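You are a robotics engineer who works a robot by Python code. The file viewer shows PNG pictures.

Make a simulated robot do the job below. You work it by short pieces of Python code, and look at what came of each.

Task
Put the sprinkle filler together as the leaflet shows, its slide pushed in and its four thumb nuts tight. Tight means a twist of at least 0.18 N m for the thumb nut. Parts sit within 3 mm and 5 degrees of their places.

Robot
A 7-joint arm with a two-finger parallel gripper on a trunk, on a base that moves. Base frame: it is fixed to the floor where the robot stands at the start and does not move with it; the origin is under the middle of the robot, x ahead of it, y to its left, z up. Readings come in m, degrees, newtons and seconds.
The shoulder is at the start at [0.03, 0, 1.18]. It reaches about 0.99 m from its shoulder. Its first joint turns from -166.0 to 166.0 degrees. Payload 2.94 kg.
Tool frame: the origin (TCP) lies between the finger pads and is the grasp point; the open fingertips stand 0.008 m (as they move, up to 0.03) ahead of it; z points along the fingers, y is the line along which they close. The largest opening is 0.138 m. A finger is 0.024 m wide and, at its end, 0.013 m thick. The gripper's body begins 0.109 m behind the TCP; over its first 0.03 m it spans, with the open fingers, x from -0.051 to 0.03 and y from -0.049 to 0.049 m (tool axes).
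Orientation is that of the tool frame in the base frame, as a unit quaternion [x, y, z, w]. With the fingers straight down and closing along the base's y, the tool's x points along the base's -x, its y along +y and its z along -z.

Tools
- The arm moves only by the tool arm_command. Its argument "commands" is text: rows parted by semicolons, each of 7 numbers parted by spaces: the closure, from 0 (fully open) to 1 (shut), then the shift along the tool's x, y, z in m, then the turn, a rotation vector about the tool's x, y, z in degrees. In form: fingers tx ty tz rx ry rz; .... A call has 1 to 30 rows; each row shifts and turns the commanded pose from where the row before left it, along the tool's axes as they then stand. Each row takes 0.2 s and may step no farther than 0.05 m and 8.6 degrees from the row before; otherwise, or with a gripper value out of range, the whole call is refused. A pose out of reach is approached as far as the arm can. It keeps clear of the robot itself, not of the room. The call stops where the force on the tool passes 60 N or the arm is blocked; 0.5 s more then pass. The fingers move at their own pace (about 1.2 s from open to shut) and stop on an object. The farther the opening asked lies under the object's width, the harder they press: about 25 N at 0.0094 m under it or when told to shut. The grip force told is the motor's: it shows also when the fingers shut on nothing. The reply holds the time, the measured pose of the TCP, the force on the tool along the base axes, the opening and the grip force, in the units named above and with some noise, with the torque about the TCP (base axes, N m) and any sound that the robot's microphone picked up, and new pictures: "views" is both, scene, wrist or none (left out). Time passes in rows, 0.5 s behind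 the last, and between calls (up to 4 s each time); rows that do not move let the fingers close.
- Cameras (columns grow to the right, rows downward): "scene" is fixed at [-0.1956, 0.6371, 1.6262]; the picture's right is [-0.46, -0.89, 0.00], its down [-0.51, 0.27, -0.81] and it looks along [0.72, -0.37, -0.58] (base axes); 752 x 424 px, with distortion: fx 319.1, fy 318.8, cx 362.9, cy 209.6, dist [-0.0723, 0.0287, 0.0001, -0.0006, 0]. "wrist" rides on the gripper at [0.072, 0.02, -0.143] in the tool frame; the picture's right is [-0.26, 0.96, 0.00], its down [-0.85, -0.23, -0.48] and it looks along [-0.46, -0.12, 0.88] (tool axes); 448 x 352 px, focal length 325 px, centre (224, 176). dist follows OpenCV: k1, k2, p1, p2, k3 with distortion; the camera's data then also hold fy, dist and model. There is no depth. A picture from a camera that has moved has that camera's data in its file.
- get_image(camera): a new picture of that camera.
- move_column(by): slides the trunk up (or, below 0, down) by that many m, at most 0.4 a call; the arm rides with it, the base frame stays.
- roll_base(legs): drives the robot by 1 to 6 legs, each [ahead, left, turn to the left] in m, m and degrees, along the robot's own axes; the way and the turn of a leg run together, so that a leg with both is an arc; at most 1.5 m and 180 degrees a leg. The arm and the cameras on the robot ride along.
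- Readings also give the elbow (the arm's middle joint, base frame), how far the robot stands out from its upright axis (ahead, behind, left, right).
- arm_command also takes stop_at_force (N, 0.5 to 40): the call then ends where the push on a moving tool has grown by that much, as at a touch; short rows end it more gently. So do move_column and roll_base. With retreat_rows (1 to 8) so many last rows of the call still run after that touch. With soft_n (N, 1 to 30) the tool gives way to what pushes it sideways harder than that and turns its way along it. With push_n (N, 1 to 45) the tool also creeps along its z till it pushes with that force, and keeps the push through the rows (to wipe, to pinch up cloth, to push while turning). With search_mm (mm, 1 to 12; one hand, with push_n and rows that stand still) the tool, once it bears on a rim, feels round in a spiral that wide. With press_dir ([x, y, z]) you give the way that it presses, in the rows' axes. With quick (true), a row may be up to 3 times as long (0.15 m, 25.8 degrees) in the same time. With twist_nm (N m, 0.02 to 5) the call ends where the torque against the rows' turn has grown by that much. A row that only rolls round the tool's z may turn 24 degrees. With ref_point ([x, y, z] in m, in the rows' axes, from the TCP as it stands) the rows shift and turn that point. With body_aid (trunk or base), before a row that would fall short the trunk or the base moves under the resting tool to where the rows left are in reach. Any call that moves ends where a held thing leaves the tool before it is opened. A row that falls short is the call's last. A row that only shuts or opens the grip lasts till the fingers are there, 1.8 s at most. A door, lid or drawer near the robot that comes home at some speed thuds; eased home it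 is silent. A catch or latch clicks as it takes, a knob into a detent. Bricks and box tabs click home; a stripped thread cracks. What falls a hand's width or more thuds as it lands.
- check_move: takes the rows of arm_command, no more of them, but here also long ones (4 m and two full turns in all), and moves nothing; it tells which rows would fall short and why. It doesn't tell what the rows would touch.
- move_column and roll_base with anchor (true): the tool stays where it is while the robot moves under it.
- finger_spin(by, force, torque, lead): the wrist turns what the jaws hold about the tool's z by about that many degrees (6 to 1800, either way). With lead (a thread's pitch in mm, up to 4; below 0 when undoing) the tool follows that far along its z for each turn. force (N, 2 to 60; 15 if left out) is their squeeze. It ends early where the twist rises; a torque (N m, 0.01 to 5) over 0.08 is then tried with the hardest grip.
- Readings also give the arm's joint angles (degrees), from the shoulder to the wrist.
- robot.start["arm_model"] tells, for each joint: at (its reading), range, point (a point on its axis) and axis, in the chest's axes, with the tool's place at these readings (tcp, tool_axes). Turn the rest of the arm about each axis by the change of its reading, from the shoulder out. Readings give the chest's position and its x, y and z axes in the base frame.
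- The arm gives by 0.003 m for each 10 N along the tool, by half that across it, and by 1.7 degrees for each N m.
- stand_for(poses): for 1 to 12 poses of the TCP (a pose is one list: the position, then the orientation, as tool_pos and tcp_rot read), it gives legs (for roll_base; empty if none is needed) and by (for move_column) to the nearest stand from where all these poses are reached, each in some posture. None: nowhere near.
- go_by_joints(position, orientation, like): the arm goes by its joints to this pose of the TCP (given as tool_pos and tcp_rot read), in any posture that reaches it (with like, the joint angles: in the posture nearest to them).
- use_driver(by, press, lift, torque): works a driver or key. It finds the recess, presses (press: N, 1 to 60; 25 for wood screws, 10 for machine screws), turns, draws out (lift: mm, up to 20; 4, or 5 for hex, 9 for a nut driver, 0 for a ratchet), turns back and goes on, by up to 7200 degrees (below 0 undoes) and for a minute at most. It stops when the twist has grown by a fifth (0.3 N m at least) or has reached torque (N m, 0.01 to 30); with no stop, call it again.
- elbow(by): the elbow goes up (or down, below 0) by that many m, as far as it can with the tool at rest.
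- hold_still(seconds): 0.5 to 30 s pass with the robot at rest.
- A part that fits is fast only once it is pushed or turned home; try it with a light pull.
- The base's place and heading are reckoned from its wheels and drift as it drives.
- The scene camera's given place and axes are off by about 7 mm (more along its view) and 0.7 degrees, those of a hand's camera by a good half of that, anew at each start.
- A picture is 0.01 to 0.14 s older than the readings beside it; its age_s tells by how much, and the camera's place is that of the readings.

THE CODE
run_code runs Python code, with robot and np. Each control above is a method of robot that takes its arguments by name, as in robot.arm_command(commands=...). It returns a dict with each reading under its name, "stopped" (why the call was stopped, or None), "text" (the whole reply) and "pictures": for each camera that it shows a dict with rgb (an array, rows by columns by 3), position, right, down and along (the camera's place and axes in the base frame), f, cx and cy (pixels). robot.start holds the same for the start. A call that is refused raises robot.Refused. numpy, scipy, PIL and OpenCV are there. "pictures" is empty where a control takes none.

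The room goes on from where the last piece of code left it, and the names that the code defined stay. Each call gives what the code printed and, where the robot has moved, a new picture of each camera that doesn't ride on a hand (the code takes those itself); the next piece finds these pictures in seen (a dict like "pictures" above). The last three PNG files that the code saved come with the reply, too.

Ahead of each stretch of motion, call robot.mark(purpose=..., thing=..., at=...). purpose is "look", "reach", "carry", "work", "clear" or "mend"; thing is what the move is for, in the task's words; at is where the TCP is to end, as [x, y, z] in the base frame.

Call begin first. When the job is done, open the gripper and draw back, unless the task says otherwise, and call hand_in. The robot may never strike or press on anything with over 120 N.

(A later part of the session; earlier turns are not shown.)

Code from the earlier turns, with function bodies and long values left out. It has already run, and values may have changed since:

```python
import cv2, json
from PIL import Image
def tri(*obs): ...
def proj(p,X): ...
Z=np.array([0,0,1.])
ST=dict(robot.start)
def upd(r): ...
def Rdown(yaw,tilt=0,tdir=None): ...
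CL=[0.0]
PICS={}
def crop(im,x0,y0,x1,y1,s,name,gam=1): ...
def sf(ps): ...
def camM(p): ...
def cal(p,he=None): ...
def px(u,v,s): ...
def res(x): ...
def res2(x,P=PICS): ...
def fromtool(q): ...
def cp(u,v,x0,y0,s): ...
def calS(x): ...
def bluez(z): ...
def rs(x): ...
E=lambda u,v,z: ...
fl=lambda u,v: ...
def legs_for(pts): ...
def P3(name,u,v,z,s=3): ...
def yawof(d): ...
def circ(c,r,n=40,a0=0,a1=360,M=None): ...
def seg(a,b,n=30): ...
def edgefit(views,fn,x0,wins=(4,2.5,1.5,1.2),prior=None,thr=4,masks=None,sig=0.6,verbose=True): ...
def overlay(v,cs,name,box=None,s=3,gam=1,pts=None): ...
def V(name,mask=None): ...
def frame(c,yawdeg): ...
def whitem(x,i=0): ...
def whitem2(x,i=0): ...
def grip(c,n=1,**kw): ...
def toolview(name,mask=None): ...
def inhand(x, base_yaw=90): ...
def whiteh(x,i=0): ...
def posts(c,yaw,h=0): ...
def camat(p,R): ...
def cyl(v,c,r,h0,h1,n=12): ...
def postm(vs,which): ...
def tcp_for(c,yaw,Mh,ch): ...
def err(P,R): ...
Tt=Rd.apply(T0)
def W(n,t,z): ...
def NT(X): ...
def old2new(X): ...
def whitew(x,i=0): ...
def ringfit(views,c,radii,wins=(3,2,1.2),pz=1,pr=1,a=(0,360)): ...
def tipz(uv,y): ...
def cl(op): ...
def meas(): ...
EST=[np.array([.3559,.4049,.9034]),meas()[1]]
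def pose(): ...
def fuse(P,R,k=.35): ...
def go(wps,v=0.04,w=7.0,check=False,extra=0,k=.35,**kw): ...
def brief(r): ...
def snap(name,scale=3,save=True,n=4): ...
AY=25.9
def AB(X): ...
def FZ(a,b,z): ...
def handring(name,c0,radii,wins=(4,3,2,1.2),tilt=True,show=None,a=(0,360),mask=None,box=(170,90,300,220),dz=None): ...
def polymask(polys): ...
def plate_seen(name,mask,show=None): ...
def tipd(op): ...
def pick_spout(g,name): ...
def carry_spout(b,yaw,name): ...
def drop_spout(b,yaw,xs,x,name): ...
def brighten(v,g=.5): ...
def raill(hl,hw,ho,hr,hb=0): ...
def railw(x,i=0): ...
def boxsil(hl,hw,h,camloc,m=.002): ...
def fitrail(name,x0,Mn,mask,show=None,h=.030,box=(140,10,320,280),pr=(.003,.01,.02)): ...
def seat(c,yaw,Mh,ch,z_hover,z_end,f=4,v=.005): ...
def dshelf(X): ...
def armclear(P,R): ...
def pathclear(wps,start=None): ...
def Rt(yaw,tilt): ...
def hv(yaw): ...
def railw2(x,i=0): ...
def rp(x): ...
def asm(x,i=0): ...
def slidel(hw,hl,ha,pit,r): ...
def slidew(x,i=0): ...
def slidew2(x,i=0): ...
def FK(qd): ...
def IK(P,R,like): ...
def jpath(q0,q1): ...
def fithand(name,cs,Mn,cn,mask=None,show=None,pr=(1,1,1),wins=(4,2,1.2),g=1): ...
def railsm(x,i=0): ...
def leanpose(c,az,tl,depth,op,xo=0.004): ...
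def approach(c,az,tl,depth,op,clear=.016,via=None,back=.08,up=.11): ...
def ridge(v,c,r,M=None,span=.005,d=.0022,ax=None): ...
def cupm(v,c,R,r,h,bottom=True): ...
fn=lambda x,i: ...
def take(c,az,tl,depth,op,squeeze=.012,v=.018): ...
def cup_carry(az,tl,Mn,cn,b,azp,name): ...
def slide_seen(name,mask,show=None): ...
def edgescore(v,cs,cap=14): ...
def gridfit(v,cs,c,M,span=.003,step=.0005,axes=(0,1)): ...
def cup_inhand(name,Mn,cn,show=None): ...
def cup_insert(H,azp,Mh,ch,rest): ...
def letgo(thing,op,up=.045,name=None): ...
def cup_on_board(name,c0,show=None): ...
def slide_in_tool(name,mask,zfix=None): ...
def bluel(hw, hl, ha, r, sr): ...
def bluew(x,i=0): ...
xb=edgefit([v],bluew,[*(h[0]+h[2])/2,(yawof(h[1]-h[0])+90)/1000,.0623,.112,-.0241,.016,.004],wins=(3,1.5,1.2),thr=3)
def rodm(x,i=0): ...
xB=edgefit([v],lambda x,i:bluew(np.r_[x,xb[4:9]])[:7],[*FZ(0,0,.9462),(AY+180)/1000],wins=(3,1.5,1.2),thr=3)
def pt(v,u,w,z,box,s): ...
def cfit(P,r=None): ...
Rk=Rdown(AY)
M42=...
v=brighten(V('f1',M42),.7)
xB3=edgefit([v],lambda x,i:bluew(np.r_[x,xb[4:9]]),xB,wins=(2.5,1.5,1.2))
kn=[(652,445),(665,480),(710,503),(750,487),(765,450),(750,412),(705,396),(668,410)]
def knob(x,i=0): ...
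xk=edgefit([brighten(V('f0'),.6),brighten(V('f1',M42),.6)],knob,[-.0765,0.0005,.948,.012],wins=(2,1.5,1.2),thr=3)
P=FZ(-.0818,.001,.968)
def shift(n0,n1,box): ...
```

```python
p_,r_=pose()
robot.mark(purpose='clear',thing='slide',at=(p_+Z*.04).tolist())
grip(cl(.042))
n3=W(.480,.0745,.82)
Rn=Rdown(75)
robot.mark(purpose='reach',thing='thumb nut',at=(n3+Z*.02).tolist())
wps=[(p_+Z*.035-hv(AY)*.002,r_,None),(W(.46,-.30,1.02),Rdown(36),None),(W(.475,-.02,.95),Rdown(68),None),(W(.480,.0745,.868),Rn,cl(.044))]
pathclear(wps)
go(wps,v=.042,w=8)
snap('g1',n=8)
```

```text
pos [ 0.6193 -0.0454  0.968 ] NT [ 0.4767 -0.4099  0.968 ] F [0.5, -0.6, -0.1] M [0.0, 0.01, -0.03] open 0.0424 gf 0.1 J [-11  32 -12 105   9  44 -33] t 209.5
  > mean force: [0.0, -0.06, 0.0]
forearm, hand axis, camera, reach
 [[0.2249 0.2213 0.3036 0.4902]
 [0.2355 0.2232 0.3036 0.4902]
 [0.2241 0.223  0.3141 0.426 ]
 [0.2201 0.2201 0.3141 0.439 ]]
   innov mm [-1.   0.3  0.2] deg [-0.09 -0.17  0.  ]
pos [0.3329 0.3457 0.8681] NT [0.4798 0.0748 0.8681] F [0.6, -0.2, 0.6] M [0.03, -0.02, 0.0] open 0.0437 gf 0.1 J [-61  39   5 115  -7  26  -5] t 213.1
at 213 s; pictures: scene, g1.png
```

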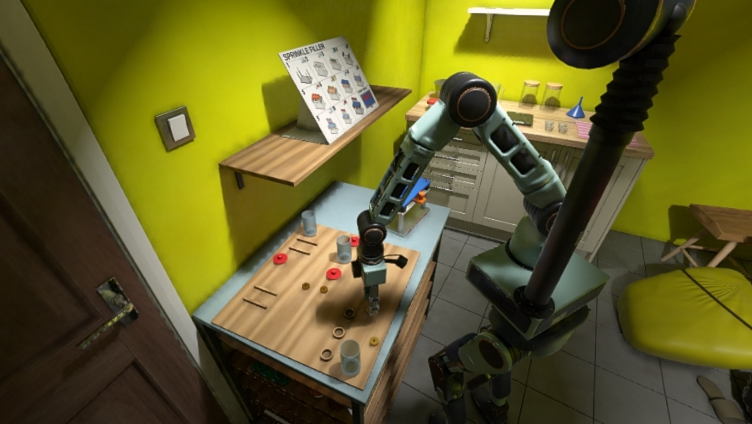

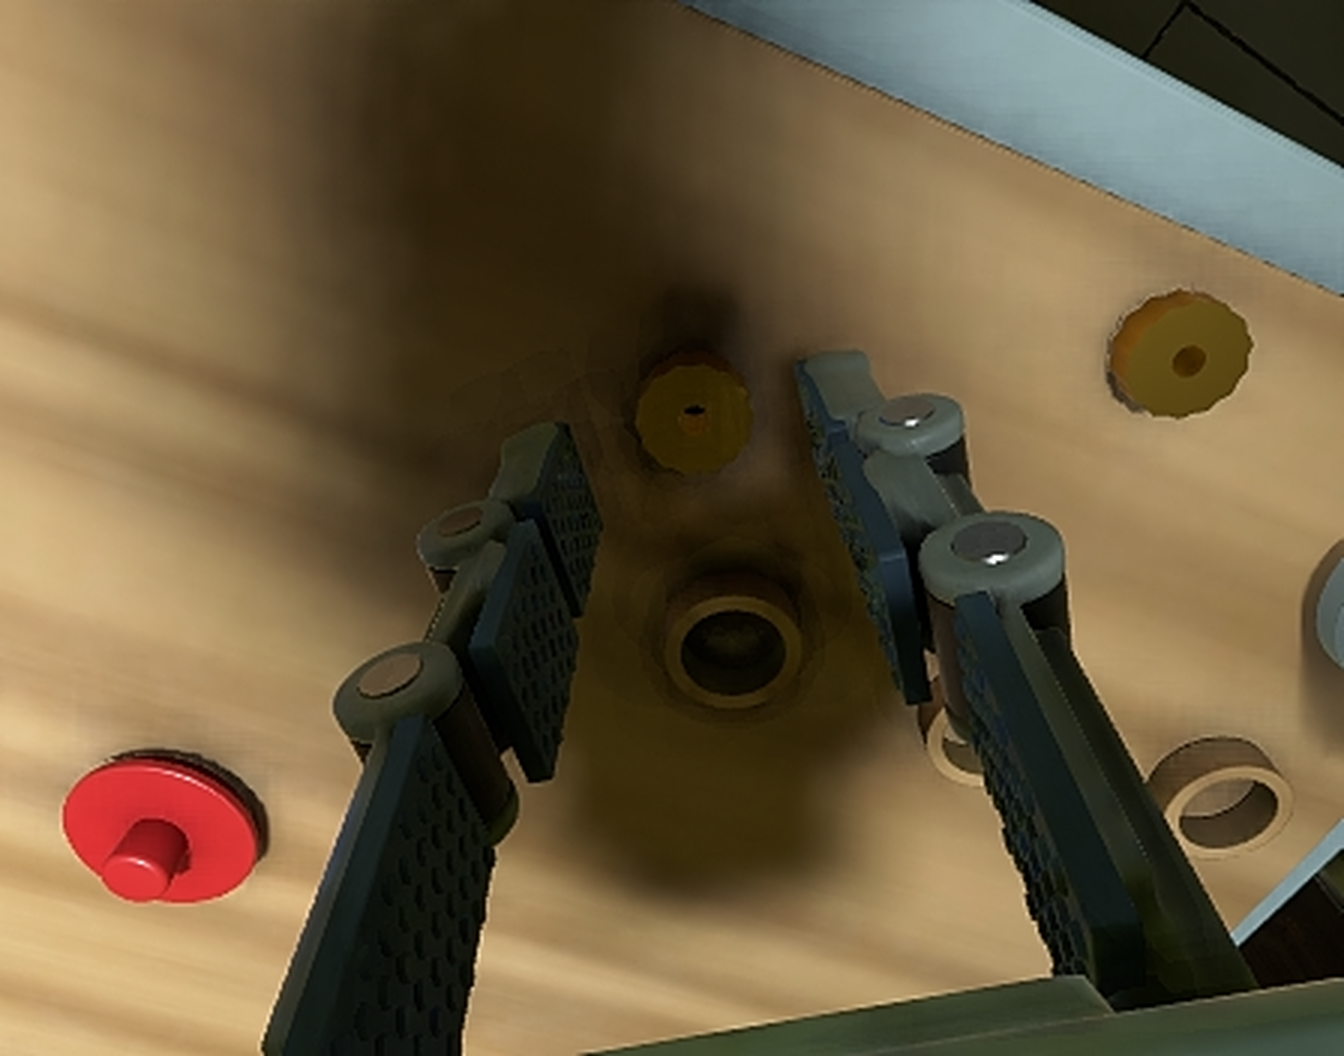

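```python
snap('g1',n=24,save=False)
v=V('g1')
overlay(v,[],'o1.png',box=(200,105,265,170),s=14,gam=.45)
overlay(v,[],'o2.png',box=(360,88,425,150),s=14,gam=.7)
ims=[]
for nm in ['N','O','P','b1','Ua','Xa','a4','e1','e2','e3','d1','c1','c4','c7']:
    for k,c in dict(n3=W(.480,.0745,.82),n4=W(.425,.164,.82)).items():
        vv=V(nm);u=proj(vv,c)[0];d=np.linalg.norm(vv['position']-c)
        if 20<u[0]<428 and 20<u[1]<320 and (c-vv['position'])@vv['along']>0:
            x,y=int(u[0]),int(u[1]);im=np.array(Image.fromarray(brighten(vv,.6)['rgb'][y-20:y+20,x-20:x+20]).resize((240,240),Image.BICUBIC));cv2.putText(im,nm+k,(2,15),0,.6,(255,0,0),2);ims.append(im);print(nm,k,u.round(1),round(d,3),NT(vv['position']))
while len(ims)%5: ims.append(np.zeros((240,240,3),np.uint8))
Image.fromarray(np.vstack([np.hstack(ims[i:i+5]) for i in range(0,len(ims),5)])).save('o3.png')
```

```text
N n3 [192.2  52.9] 0.292 [0.4471 0.1096 1.1081]
O n3 [161.4  54.8] 0.232 [0.458  0.1223 1.0463]
P n3 [151.4  66.9] 0.198 [0.4565 0.1227 1.0109]
b1 n3 [ 72.4 293.5] 0.389 [0.6924 0.3004 1.0542]
Ua n3 [41.5 99.5] 0.228 [0.4538 0.1934 1.0127]
at 213 s; pictures: o1.png, o2.png, o3.png
```

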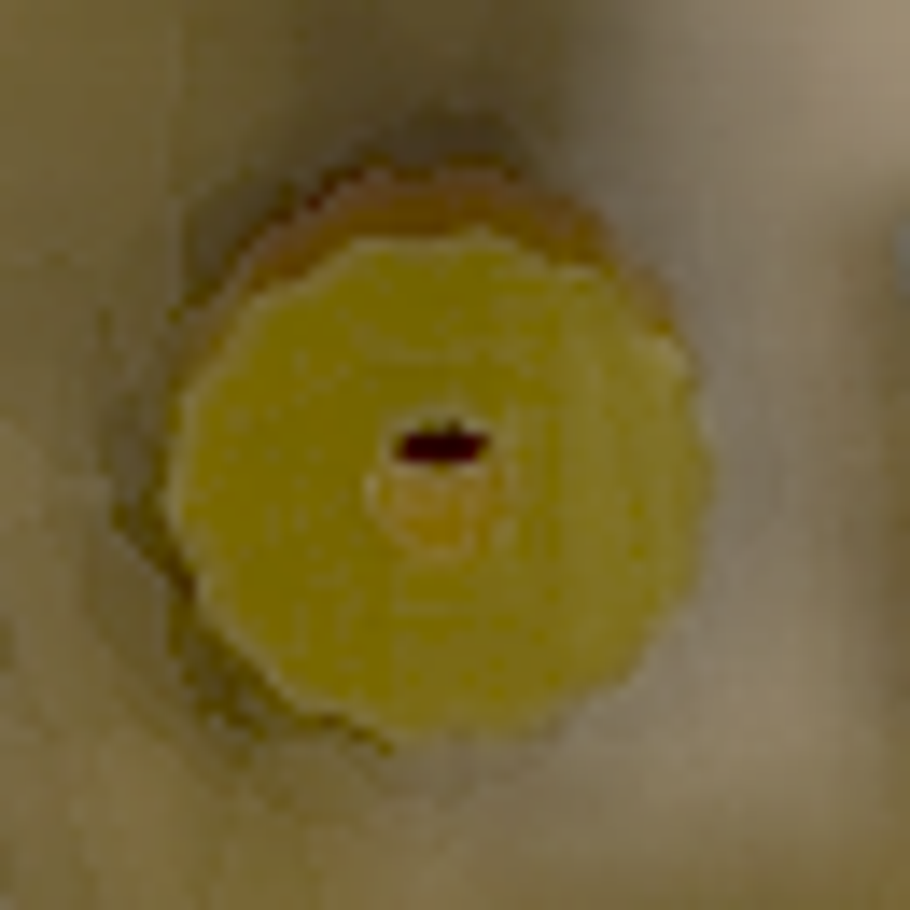

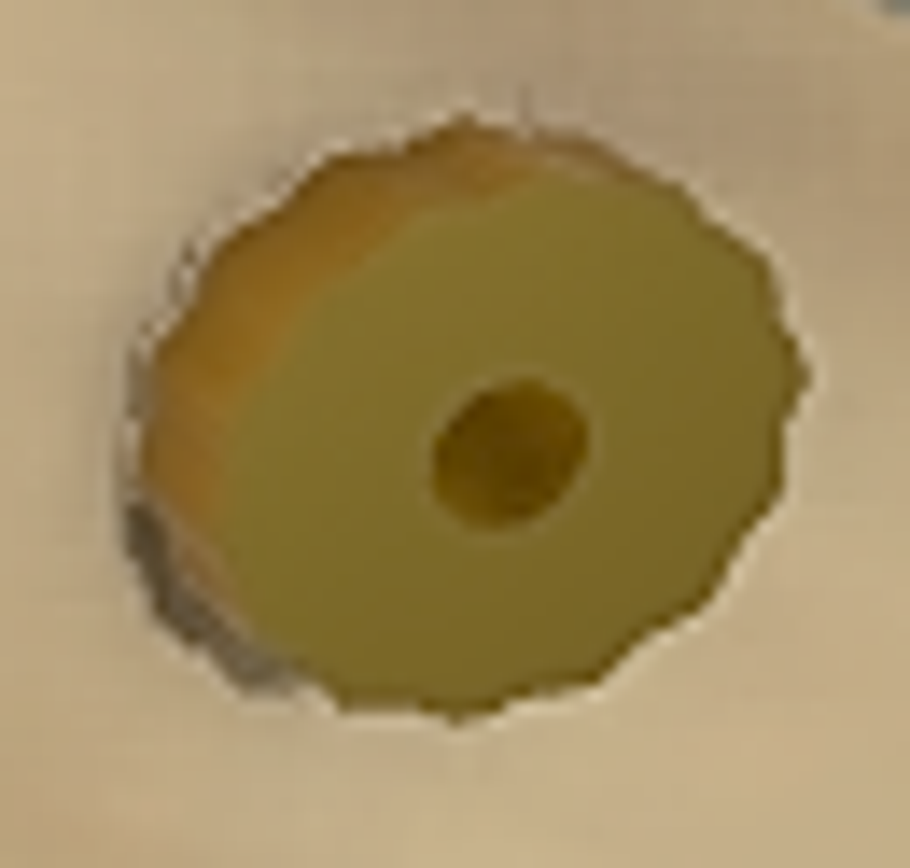

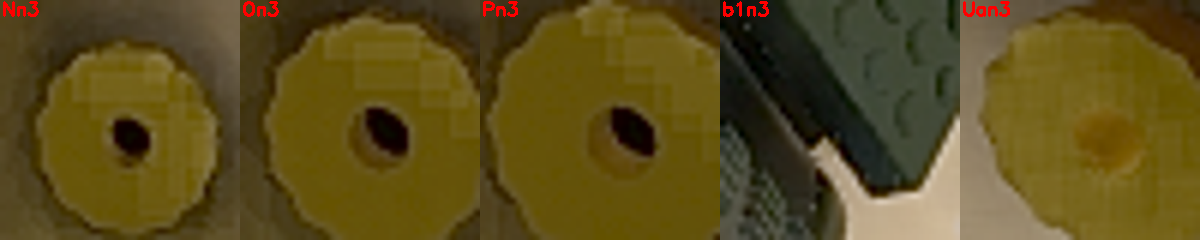

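```python
def cp(box,s,u,w): return box[0]+(u+.5)/s-.5,box[1]+(w+.5)/s-.5
X,e=tri((V('g1'),*cp((200,105),14,441,490)),(V('Ua'),*cp((21,79),6,148,141)),(V('P'),*cp((131,46),6,141,143)),(V('O'),*cp((141,34),6,139,139)));print(NT(X),e)
for z in(.818,.82,.822):
    top=pt(v,465,205,z,(360,88),14);c4=pt(v,510,455,z,(360,88),14)
    print(z,'n3',NT(pt(v,441,490,z,(200,105),14)),'n4',NT(c4),'R',[round(np.linalg.norm(pt(v,*u,z,(360,88),14)-c4),4) for u in[(808,375),(770,258),(785,485),(705,605),(598,685),(458,722)]],'bore',np.linalg.norm(pt(v,590,430,z,(360,88),14)-pt(v,432,475,z,(360,88),14)))
    print([round(np.degrees(np.arctan2(*(pt(v,*u,z,(360,88),14)-c4)[1::-1])),1) for u in[(770,258),(808,375),(785,485),(705,605),(598,685),(458,722)]])
    for zb in (.806,.808,.81):print('   bottom R',zb,[round(np.linalg.norm((pt(v,*u,zb,(360,88),14)-c4)[:2]),4) for u in[(465,113),(328,158),(215,245),(155,355)]])
```

```text
[0.4818 0.0754 0.8192] [0.0001, 0.0003, 0.0001, 0.0002]
0.818 n3 [0.4821 0.0757 0.818 ] n4 [0.4296 0.1639 0.818 ] R [np.float64(0.0126), np.float64(0.0126), np.float64(0.0126), np.float64(0.0126), np.float64(0.0128), np.float64(0.0127)] bore 0.006765214548707331
[np.float64(-165.2), np.float64(166.9), np.float64(143.8), np.float64(116.4), np.float64(91.9), np.float64(63.9)]
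   bottom R 0.806 [np.float64(0.012), np.float64(0.0112), np.float64(0.0112), np.float64(0.0111)]
   bottom R 0.808 [np.float64(0.0125), np.float64(0.0122), np.float64(0.0123), np.float64(0.0121)]
   bottom R 0.81 [np.float64(0.0131), np.float64(0.0132), np.float64(0.0134), np.float64(0.0131)]
0.82 n3 [0.4814 0.0754 0.82  ] n4 [0.4294 0.1626 0.82  ] R [np.float64(0.0125), np.float64(0.0125), np.float64(0.0125), np.float64(0.0125), np.float64(0.0126), np.float64(0.0126)] bore 0.0066950681662300135
[np.float64(-165.2), np.float64(166.9), np.float64(143.8), np.float64(116.4), np.float64(91.9), np.float64(63.9)]
   bottom R 0.806 [np.float64(0.0114), np.float64(0.0101), np.float64(0.0099), np.float64(0.01)]
   bottom R 0.808 [np.float64(0.0118), np.float64(0.0111), np.float64(0.011), np.float64(0.0109)]
   bottom R 0.81 [np.float64(0.0124), np.float64(0.012), np.float64(0.0121), np.float64(0.0119)]
0.822 n3 [0.4806 0.075  0.822 ] n4 [0.4292 0.1614 0.822 ] R [np.float64(0.0124), np.float64(0.0124), np.float64(0.0123), np.float64(0.0124), np.float64(0.0125), np.float64(0.0124)] bore 0.0066249217837527005
[np.float64(-165.2), np.float64(166.9), np.float64(143.8), np.float64(116.4), np.float64(91.9), np.float64(63.9)]
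   bottom R 0.806 [np.float64(0.0109), np.float64(0.0091), np.float64(0.0086), np.float64(0.0089)]
   bottom R 0.808 [np.float64(0.0113), np.float64(0.01), np.float64(0.0097), np.float64(0.0098)]
   bottom R 0.81 [np.float64(0.0117), np.float64(0.0109), np.float64(0.0108), np.float64(0.0108)]
at 213 s; pictures: none, as the robot has not moved
```

```python
n3=W(.4817,.0755,.819);n4=W(.4295,.1632,.819)
go([(n3+Z*.030,Rn,cl(.038)),(n3+Z*.0225,Rn,None)],v=.015,k=.2)
grip(cl(.016))
snap('g2',n=8)
```

```text
innov mm [ 0.7 -0.3  0.1] deg [0.12 0.1  0.01]
pos [0.3342 0.3473 0.8415] NT [0.4818 0.0754 0.8415] F [0.3, 0.1, 0.4] M [0.0, 0.0, -0.01] open 0.0379 gf 0.1 J [-61  43   5 114  -8  23  -5] t 214.0
pos [0.3342 0.3473 0.8415] NT [0.4818 0.0754 0.8415] F [0.6, 0.8, 0.1] M [0.01, -0.04, 0.0] open 0.0236 gf 18.7 J [-61  43   5 114  -8  23  -5] t 214.7
  > mean force: [-0.18, 0.43, -0.01]
at 215 s; pictures: scene, g2.png
```

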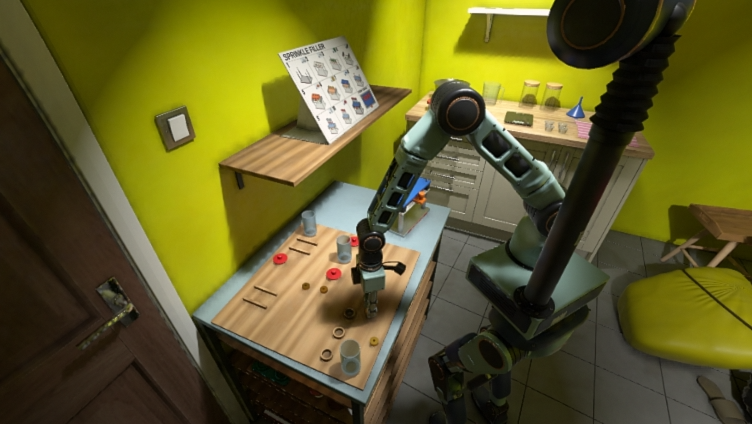

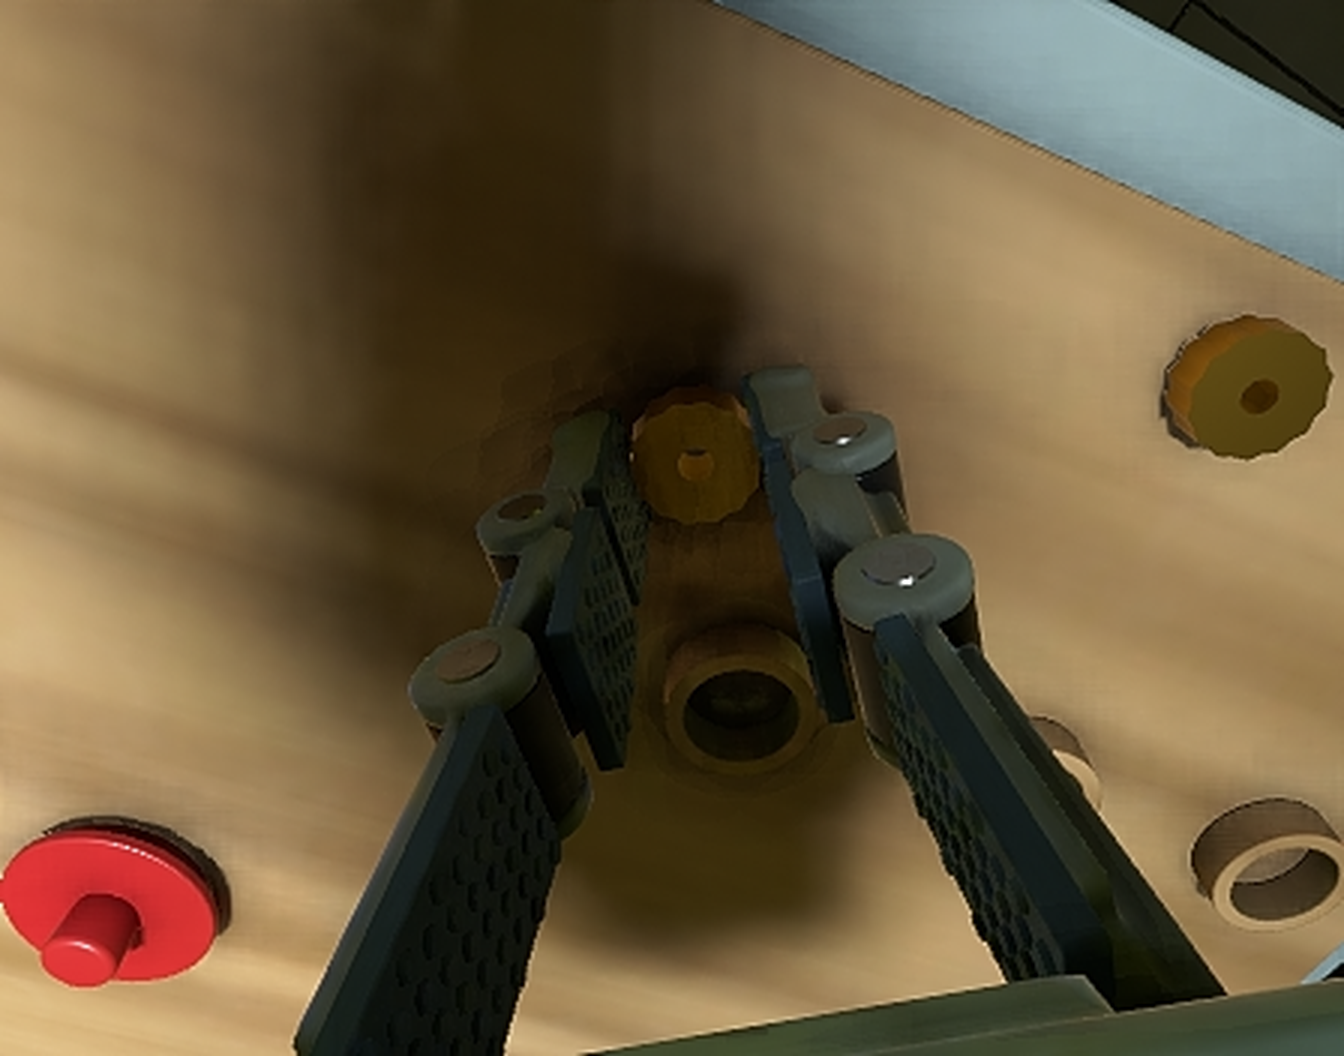

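```python
RODS=dict(FL=(-.0481,.097),FR=(-.0481,-.097),BL=(.0481,.097),BR=(.0481,-.097))
def rod(k,z=.9606): return FZ(*RODS[k],z)
Rr=Rdown(55)
robot.mark(purpose='carry',thing='thumb nut',at=rod('FL',.9935).tolist())
p_,r_=pose()
wps=[(p_+Z*.035,r_,None),(W(.49,-.06,.97),Rdown(68),None),(rod('FL',1.035)+Tt*.05,Rdown(57),None),(rod('FL',1.028),Rr,None)]
pathclear(wps)
go(wps,v=.04,w=8)
snap('g3',n=12)
overlay(V('g3'),[circ(rod(k),.003,12) for k in RODS],'o1.png',box=(190,90,280,190),s=10,gam=.6)
```

```text
forearm, hand axis, camera, reach
 [[0.2189 0.2189 0.3287 0.4442]
 [0.2109 0.208  0.2954 0.4401]
 [0.2011 0.1704 0.257  0.48  ]
 [0.1976 0.1704 0.257  0.4962]]
   innov mm [ 0.9 -0.5 -0.3] deg [0.15 0.12 0.04]
pos [0.608  0.0555 1.0279] NT [ 0.5278 -0.3222  1.0279] F [-0.8, 0.1, -0.9] M [-0.01, 0.04, -0.03] open 0.0236 gf 18.6 J [-16  26  -4 102   2  52 -45] t 217.9
at 218 s; pictures: scene, g3.png, o1.png
```

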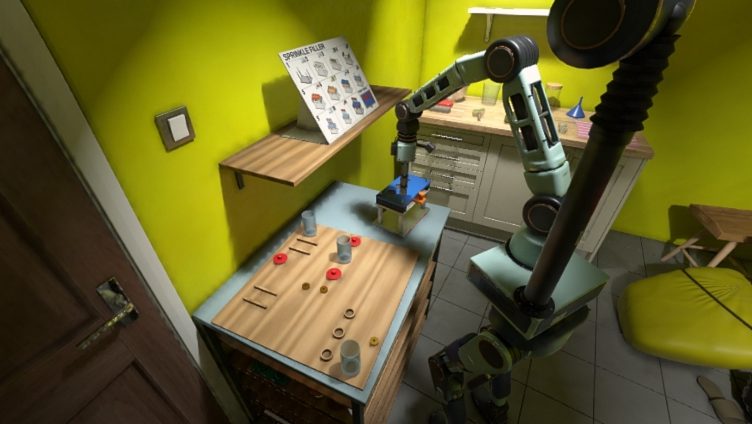

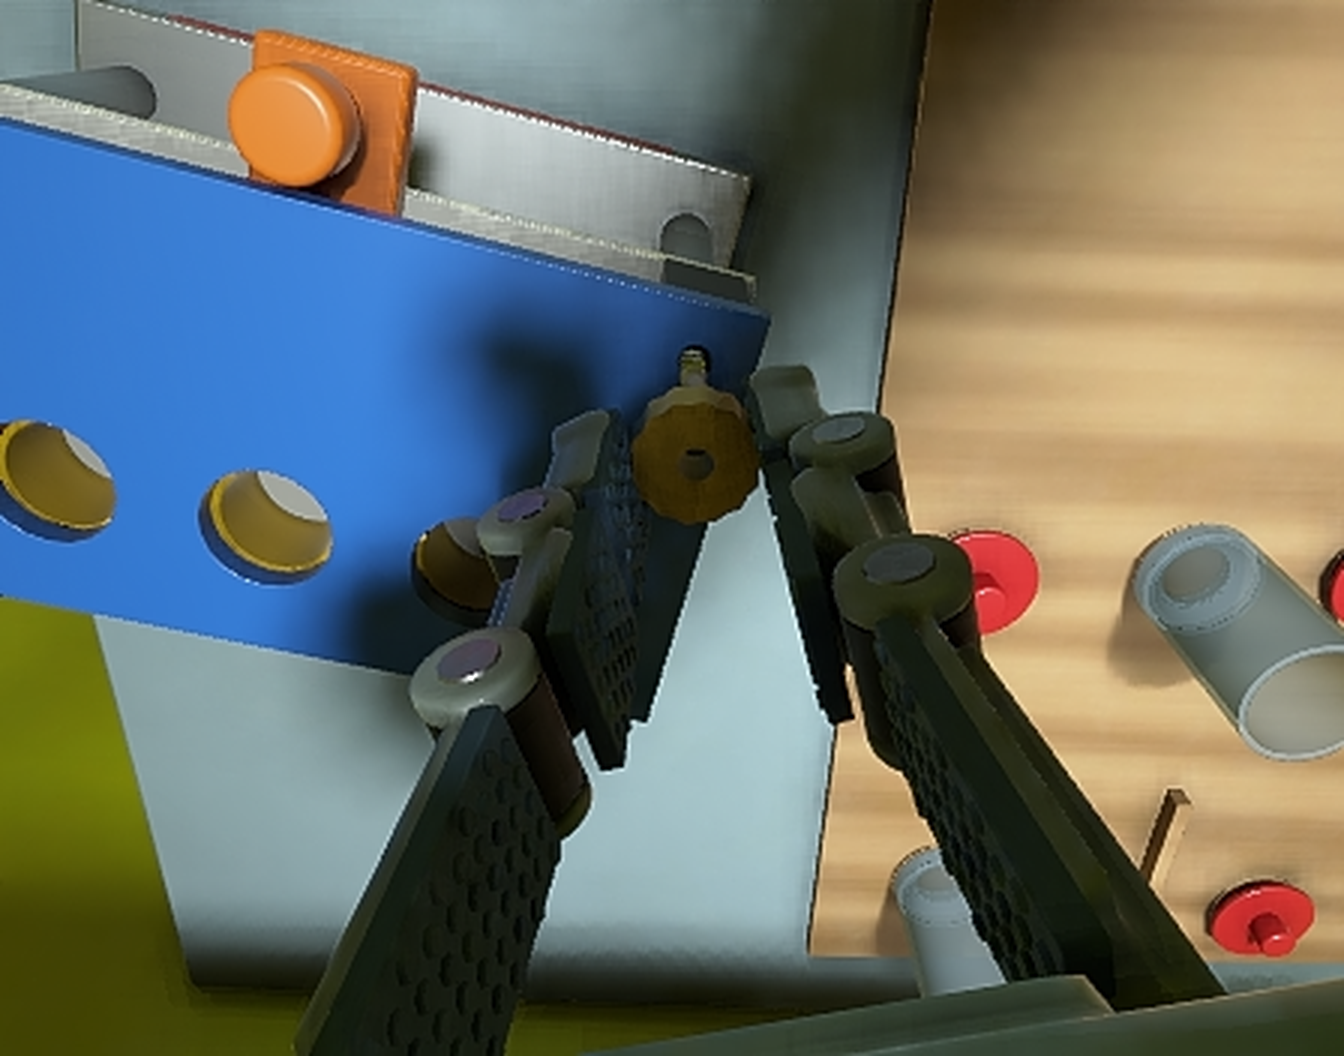

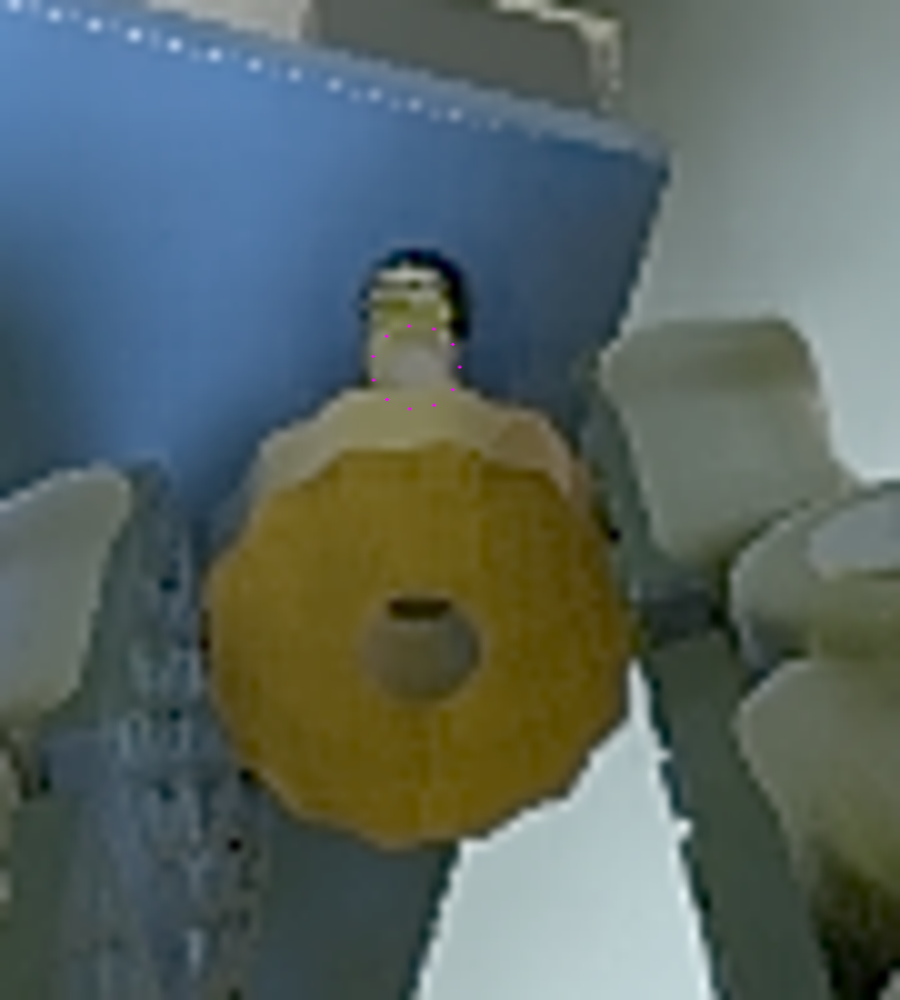

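```python
M24=polymask([[(545,425),(612,400),(650,520),(630,775),(590,830),(510,1056),(285,1056),(400,690),(470,520)],[(740,370),(815,358),(900,430),(985,640),(1230,990),(1344,960),(1344,1056),(580,1056),(995,975),(820,725),(755,500)]])
Mnut=M24|polymask([[(630,400),(690,378),(750,390),(770,480),(720,530),(640,520)]])
def nutin(name,z0=.0225,show=None):
    tv=brighten(toolview(name,M24),.6)
    x=edgefit([tv],lambda x,i:[circ([x[0],x[1],z0],.0033,24),circ([x[0],x[1],z0],.01215,56)],[0,0],wins=(2.5,1.5,1.2),thr=2.5,verbose=False)
    print('nut in hand mm',x*1000)
    if show:overlay(tv,[circ([*x,z0],.0033,24),circ([*x,z0],.01215,56),circ([*x,z0+.010],.01215,56)],show,box=(190,90,280,190),s=10)
    return np.r_[x,z0]
def bluefit(name,mask):
    x=edgefit([brighten(V(name,mask),.7)],lambda x,i:bluew(np.r_[x,xb[4:9]]),xB,wins=(3,1.5,1.2));print('blue',AB(x[:3]),x[3]*1000-180);return x
cn=nutin('g3',show='o1.png');xg=bluefit('g3',Mnut)
tv=toolview('g3');print(pt(tv,420,647,.0225,(190,90),10))
v=V('g3');print('rod tip',AB(pt(v,413,369,.9606,(190,90),10)),'hole',AB(pt(v,417,301,xg[2],(190,90),10)))
p_,r_=pose();print('nut',AB(p_+r_.apply(cn)),r_.apply([0,0,1]))
```

```text
nut in hand mm [-0.0969 -0.4531]
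fit [ 0.6927 -0.0106  0.9479  0.2058] n [188] med 0.16
blue [-0.0006  0.0003  0.9479] 25.783358436276302
[ 0.     -0.0002  0.0225]
rod tip [-0.0479  0.0969  0.9606] hole [-0.0485  0.0973  0.9479]
nut [-0.0476  0.0964  1.0054] [-0.0007  0.0009 -1.    ]
at 218 s; pictures: o1.png
```

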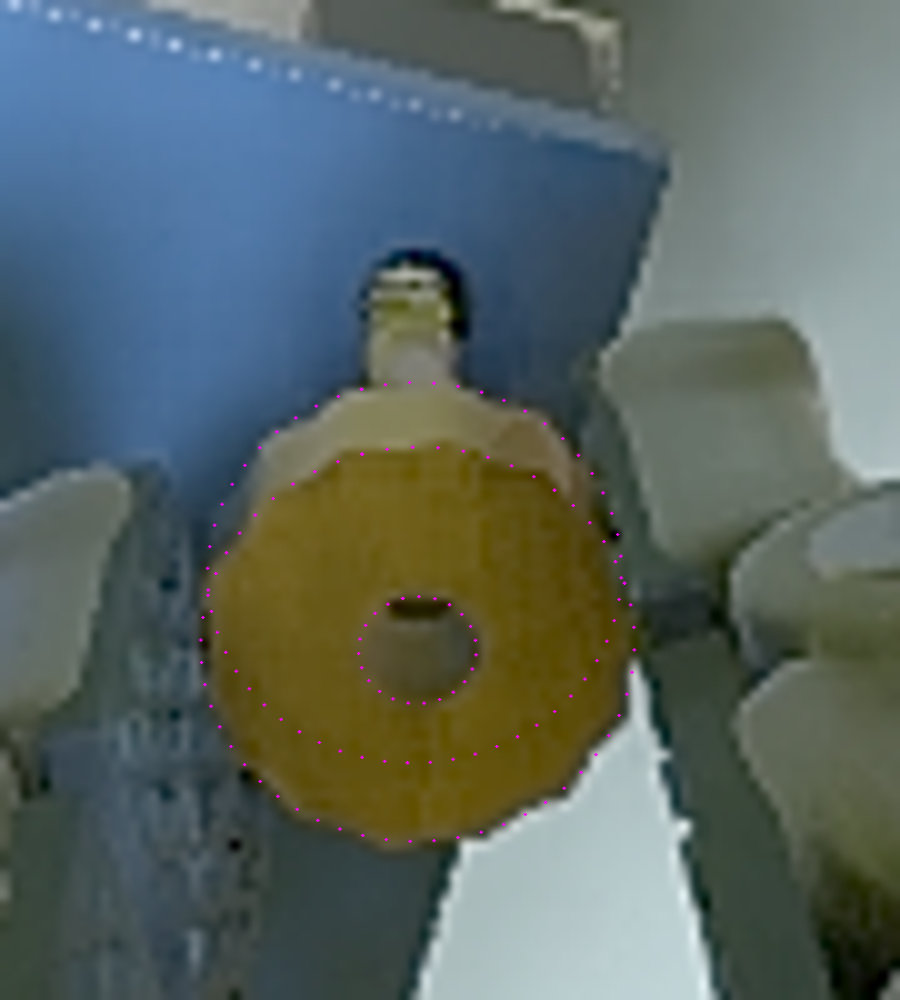

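```python
tgt=FZ(-.0481,.0969,0)-Rr.apply(cn)*[1,1,0]
go([(tgt+Z*1.008,Rr,None),(tgt+Z*.9965,Rr,None)],v=.02,k=0)
r=go([(tgt+Z*.983,Rr,None)],v=.002,stop_at_force=3,k=0)
snap('g4',n=8)
```

```text
innov mm [-0.2 -1.2 -0.4] deg [0.1  0.19 0.04]
pos [0.6073 0.0557 0.9965] NT [ 0.5274 -0.3215  0.9965] F [-0.6, 0.0, 0.1] M [0.01, 0.01, 0.03] open 0.0236 gf 18.7 J [-16  29  -4 104   2  47 -45] t 218.7
   innov mm [ 0.2  0.4 -0. ] deg [ 0.07 -0.04  0.13]
pos [0.6073 0.0557 0.9877] NT [ 0.5274 -0.3215  0.9877] F [0.6, 0.5, -0.4] M [0.03, -0.06, 0.03] open 0.0236 gf 18.4 J [-16  29  -3 104   2  46 -45] t 220.6
  > stopped in row 7: the force on the tool changed by as much as was asked; the commanded pose now lies on the row's line, as far along as the tool got
at 221 s; pictures: scene, g4.png
```

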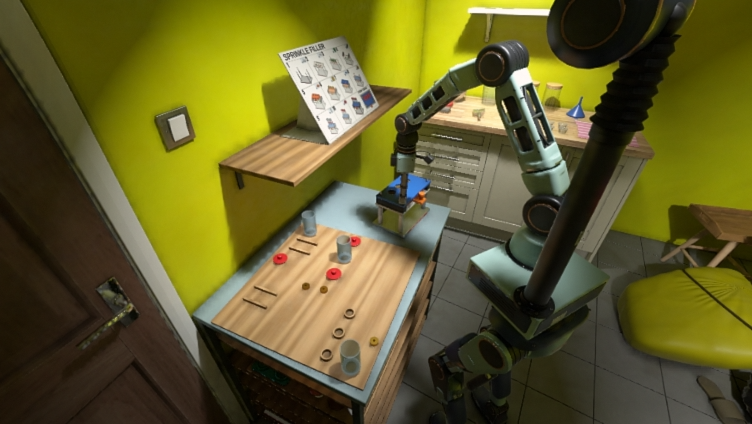

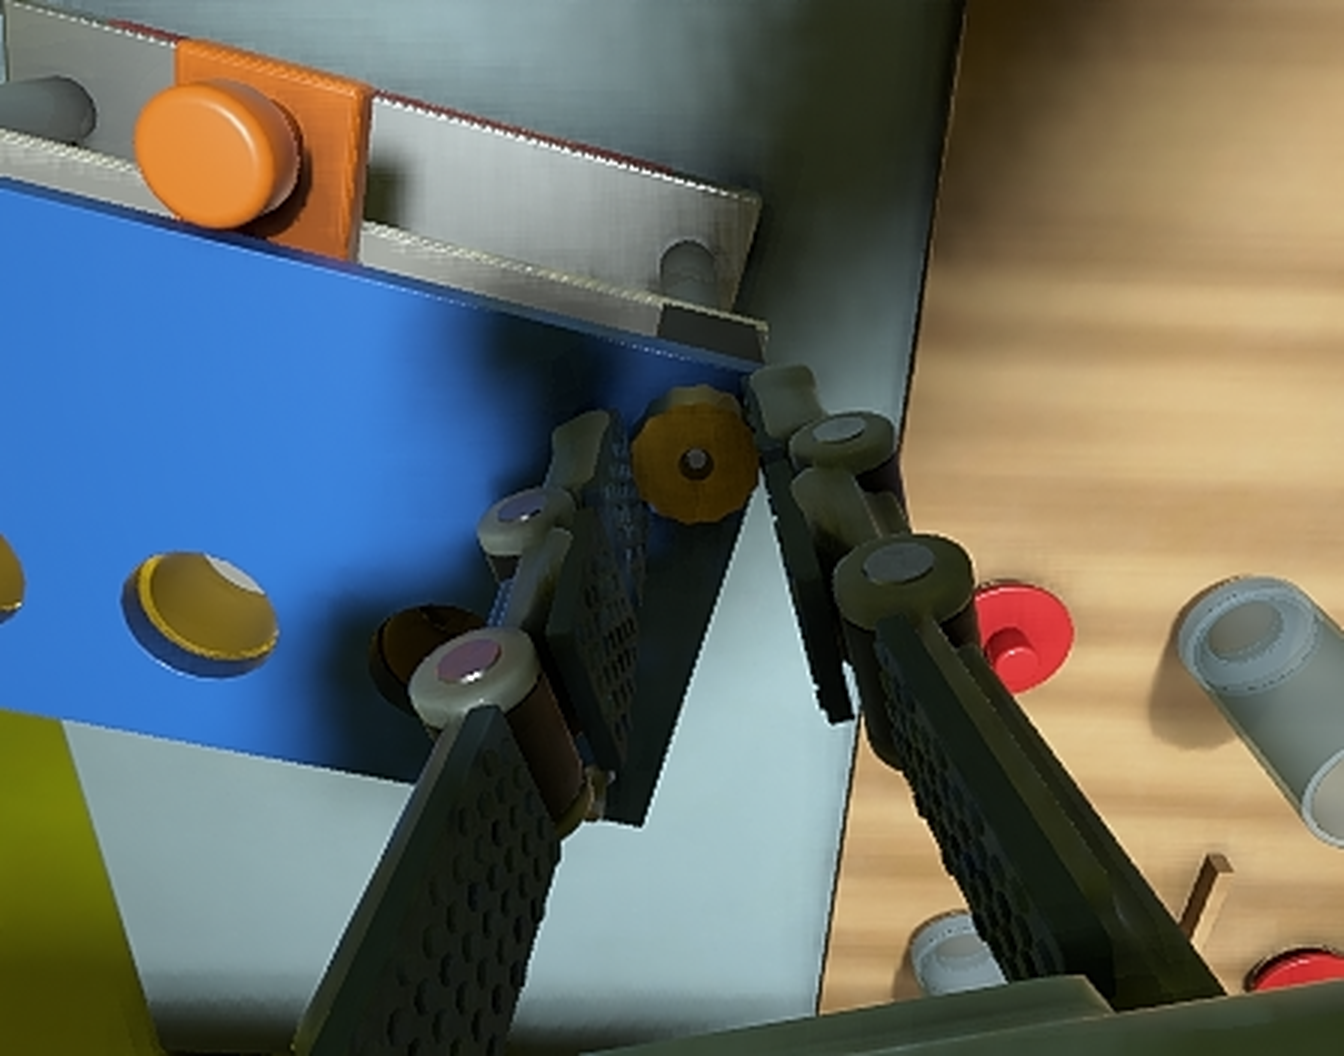

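```python
robot.mark(purpose='work',thing='thumb nut',at=rod('FL',.980).tolist())
def spin(by,force=12,torque=.26,lead=1):
    r=upd(robot.finger_spin(by=by,force=force,torque=torque,lead=lead))
    EST[0],EST[1]=meas();CL[0]=cl(r['opening']);brief(r);print(AB(EST[0]),'yaw',yawof(EST[1]),EST[1].apply([0,0,1]));return r
r=spin(720)
snap('g5',n=8)
```

```text
pos [0.6093 0.0566 0.9856] NT [ 0.5295 -0.3221  0.9856] F [-1.3, 0.8, 0.6] M [-0.01, 0.03, -0.02] open 0.036 gf 0.0 J [-40  34 -34 104  25  49 117] t 257.3
  > mean force: [-0.05, 0.15, 0.2]
  > fingers rolled: 720.0
  > strokes: 5
Traceback (most recent call last):
  File "code117", line 5, in <module>
    r=spin(720)
  File "code117", line 4, in spin
    EST[0],EST[1]=meas();CL[0]=cl(r['opening']);brief(r);print(AB(EST[0]),'yaw',yawof(EST[1]),EST[1].apply([0,0,1]));return r
                                                                                ~~~~~^^^^^^^^
  File "code20", line 6, in yawof
    def yawof(d): return np.degrees(np.arctan2(d[1],d[0]))
                                               ~^^^
TypeError: Single rotation is not subscriptable.
at 257 s; pictures: scene
```

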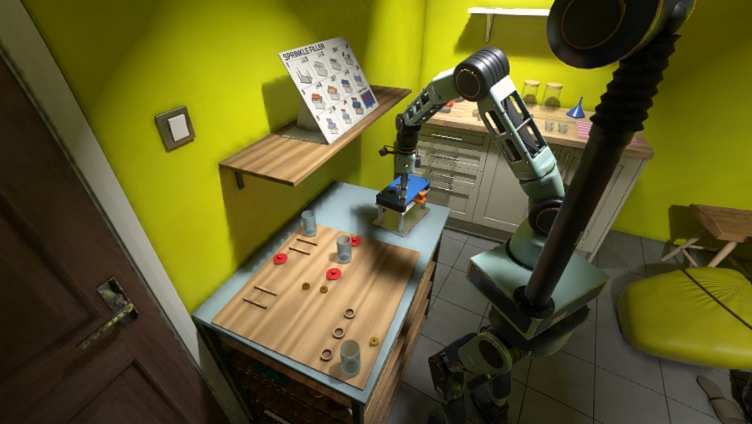

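```python
def tyaw(R): return yawof(-R.apply([1,0,0]))
def spin(by,force=12,torque=.26,lead=1):
    r=upd(robot.finger_spin(by=by,force=force,torque=torque,lead=lead))
    EST[0],EST[1]=meas();CL[0]=cl(r['opening']);brief(r);print(AB(EST[0]),'yaw',tyaw(EST[1]),EST[1].apply([0,0,1]));return r
print(ST['text']);print(AB(EST[0]),'yaw',tyaw(EST[1]),EST[1].apply([0,0,1]))
snap('g5',n=8)
overlay(V('g5'),[],'o1.png',box=(190,90,280,190),s=10,gam=.6)
overlay(V('g4'),[],'o2.png',box=(190,90,280,190),s=10,gam=.6)
```

```text
clock: 257.3
tool_pos: [0.6089, 0.0562, 0.9855]
tcp_rot: [0.889, 0.458, 0.0, -0.004]
ft_force: [-1.3, 0.8, 0.6]
mean force: [-0.05, 0.15, 0.2]
wrist_torque: [-0.01, 0.03, -0.02]
opening: 0.036
gripper_force: 0.0
joint angles: [-39.6, 34.0, -34.1, 104.4, 25.1, 49.3, 117.3]
elbow: [0.3245, 0.0797, 1.4639]
trunk travel left (down, up): [-0.401, 0.053]
robot x, y, heading: [0.1057, -0.0427, -1.7]
stands out: [0.58, 0.283, 0.283, 0.283]
chest position: [0.1069, -0.0441, 1.182]
chest axes: [[0.9996, -0.0275, 0.0], [0.0275, 0.9996, 0.0], [0.0, 0.0, 1.0]]
fingers rolled: 720.0
strokes: 5
[-0.0462  0.0971  0.9856] yaw -125.44967288144677 [-0.0031  0.0076 -1.    ]
at 257 s; pictures: g5.png, o1.png, o2.png
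```

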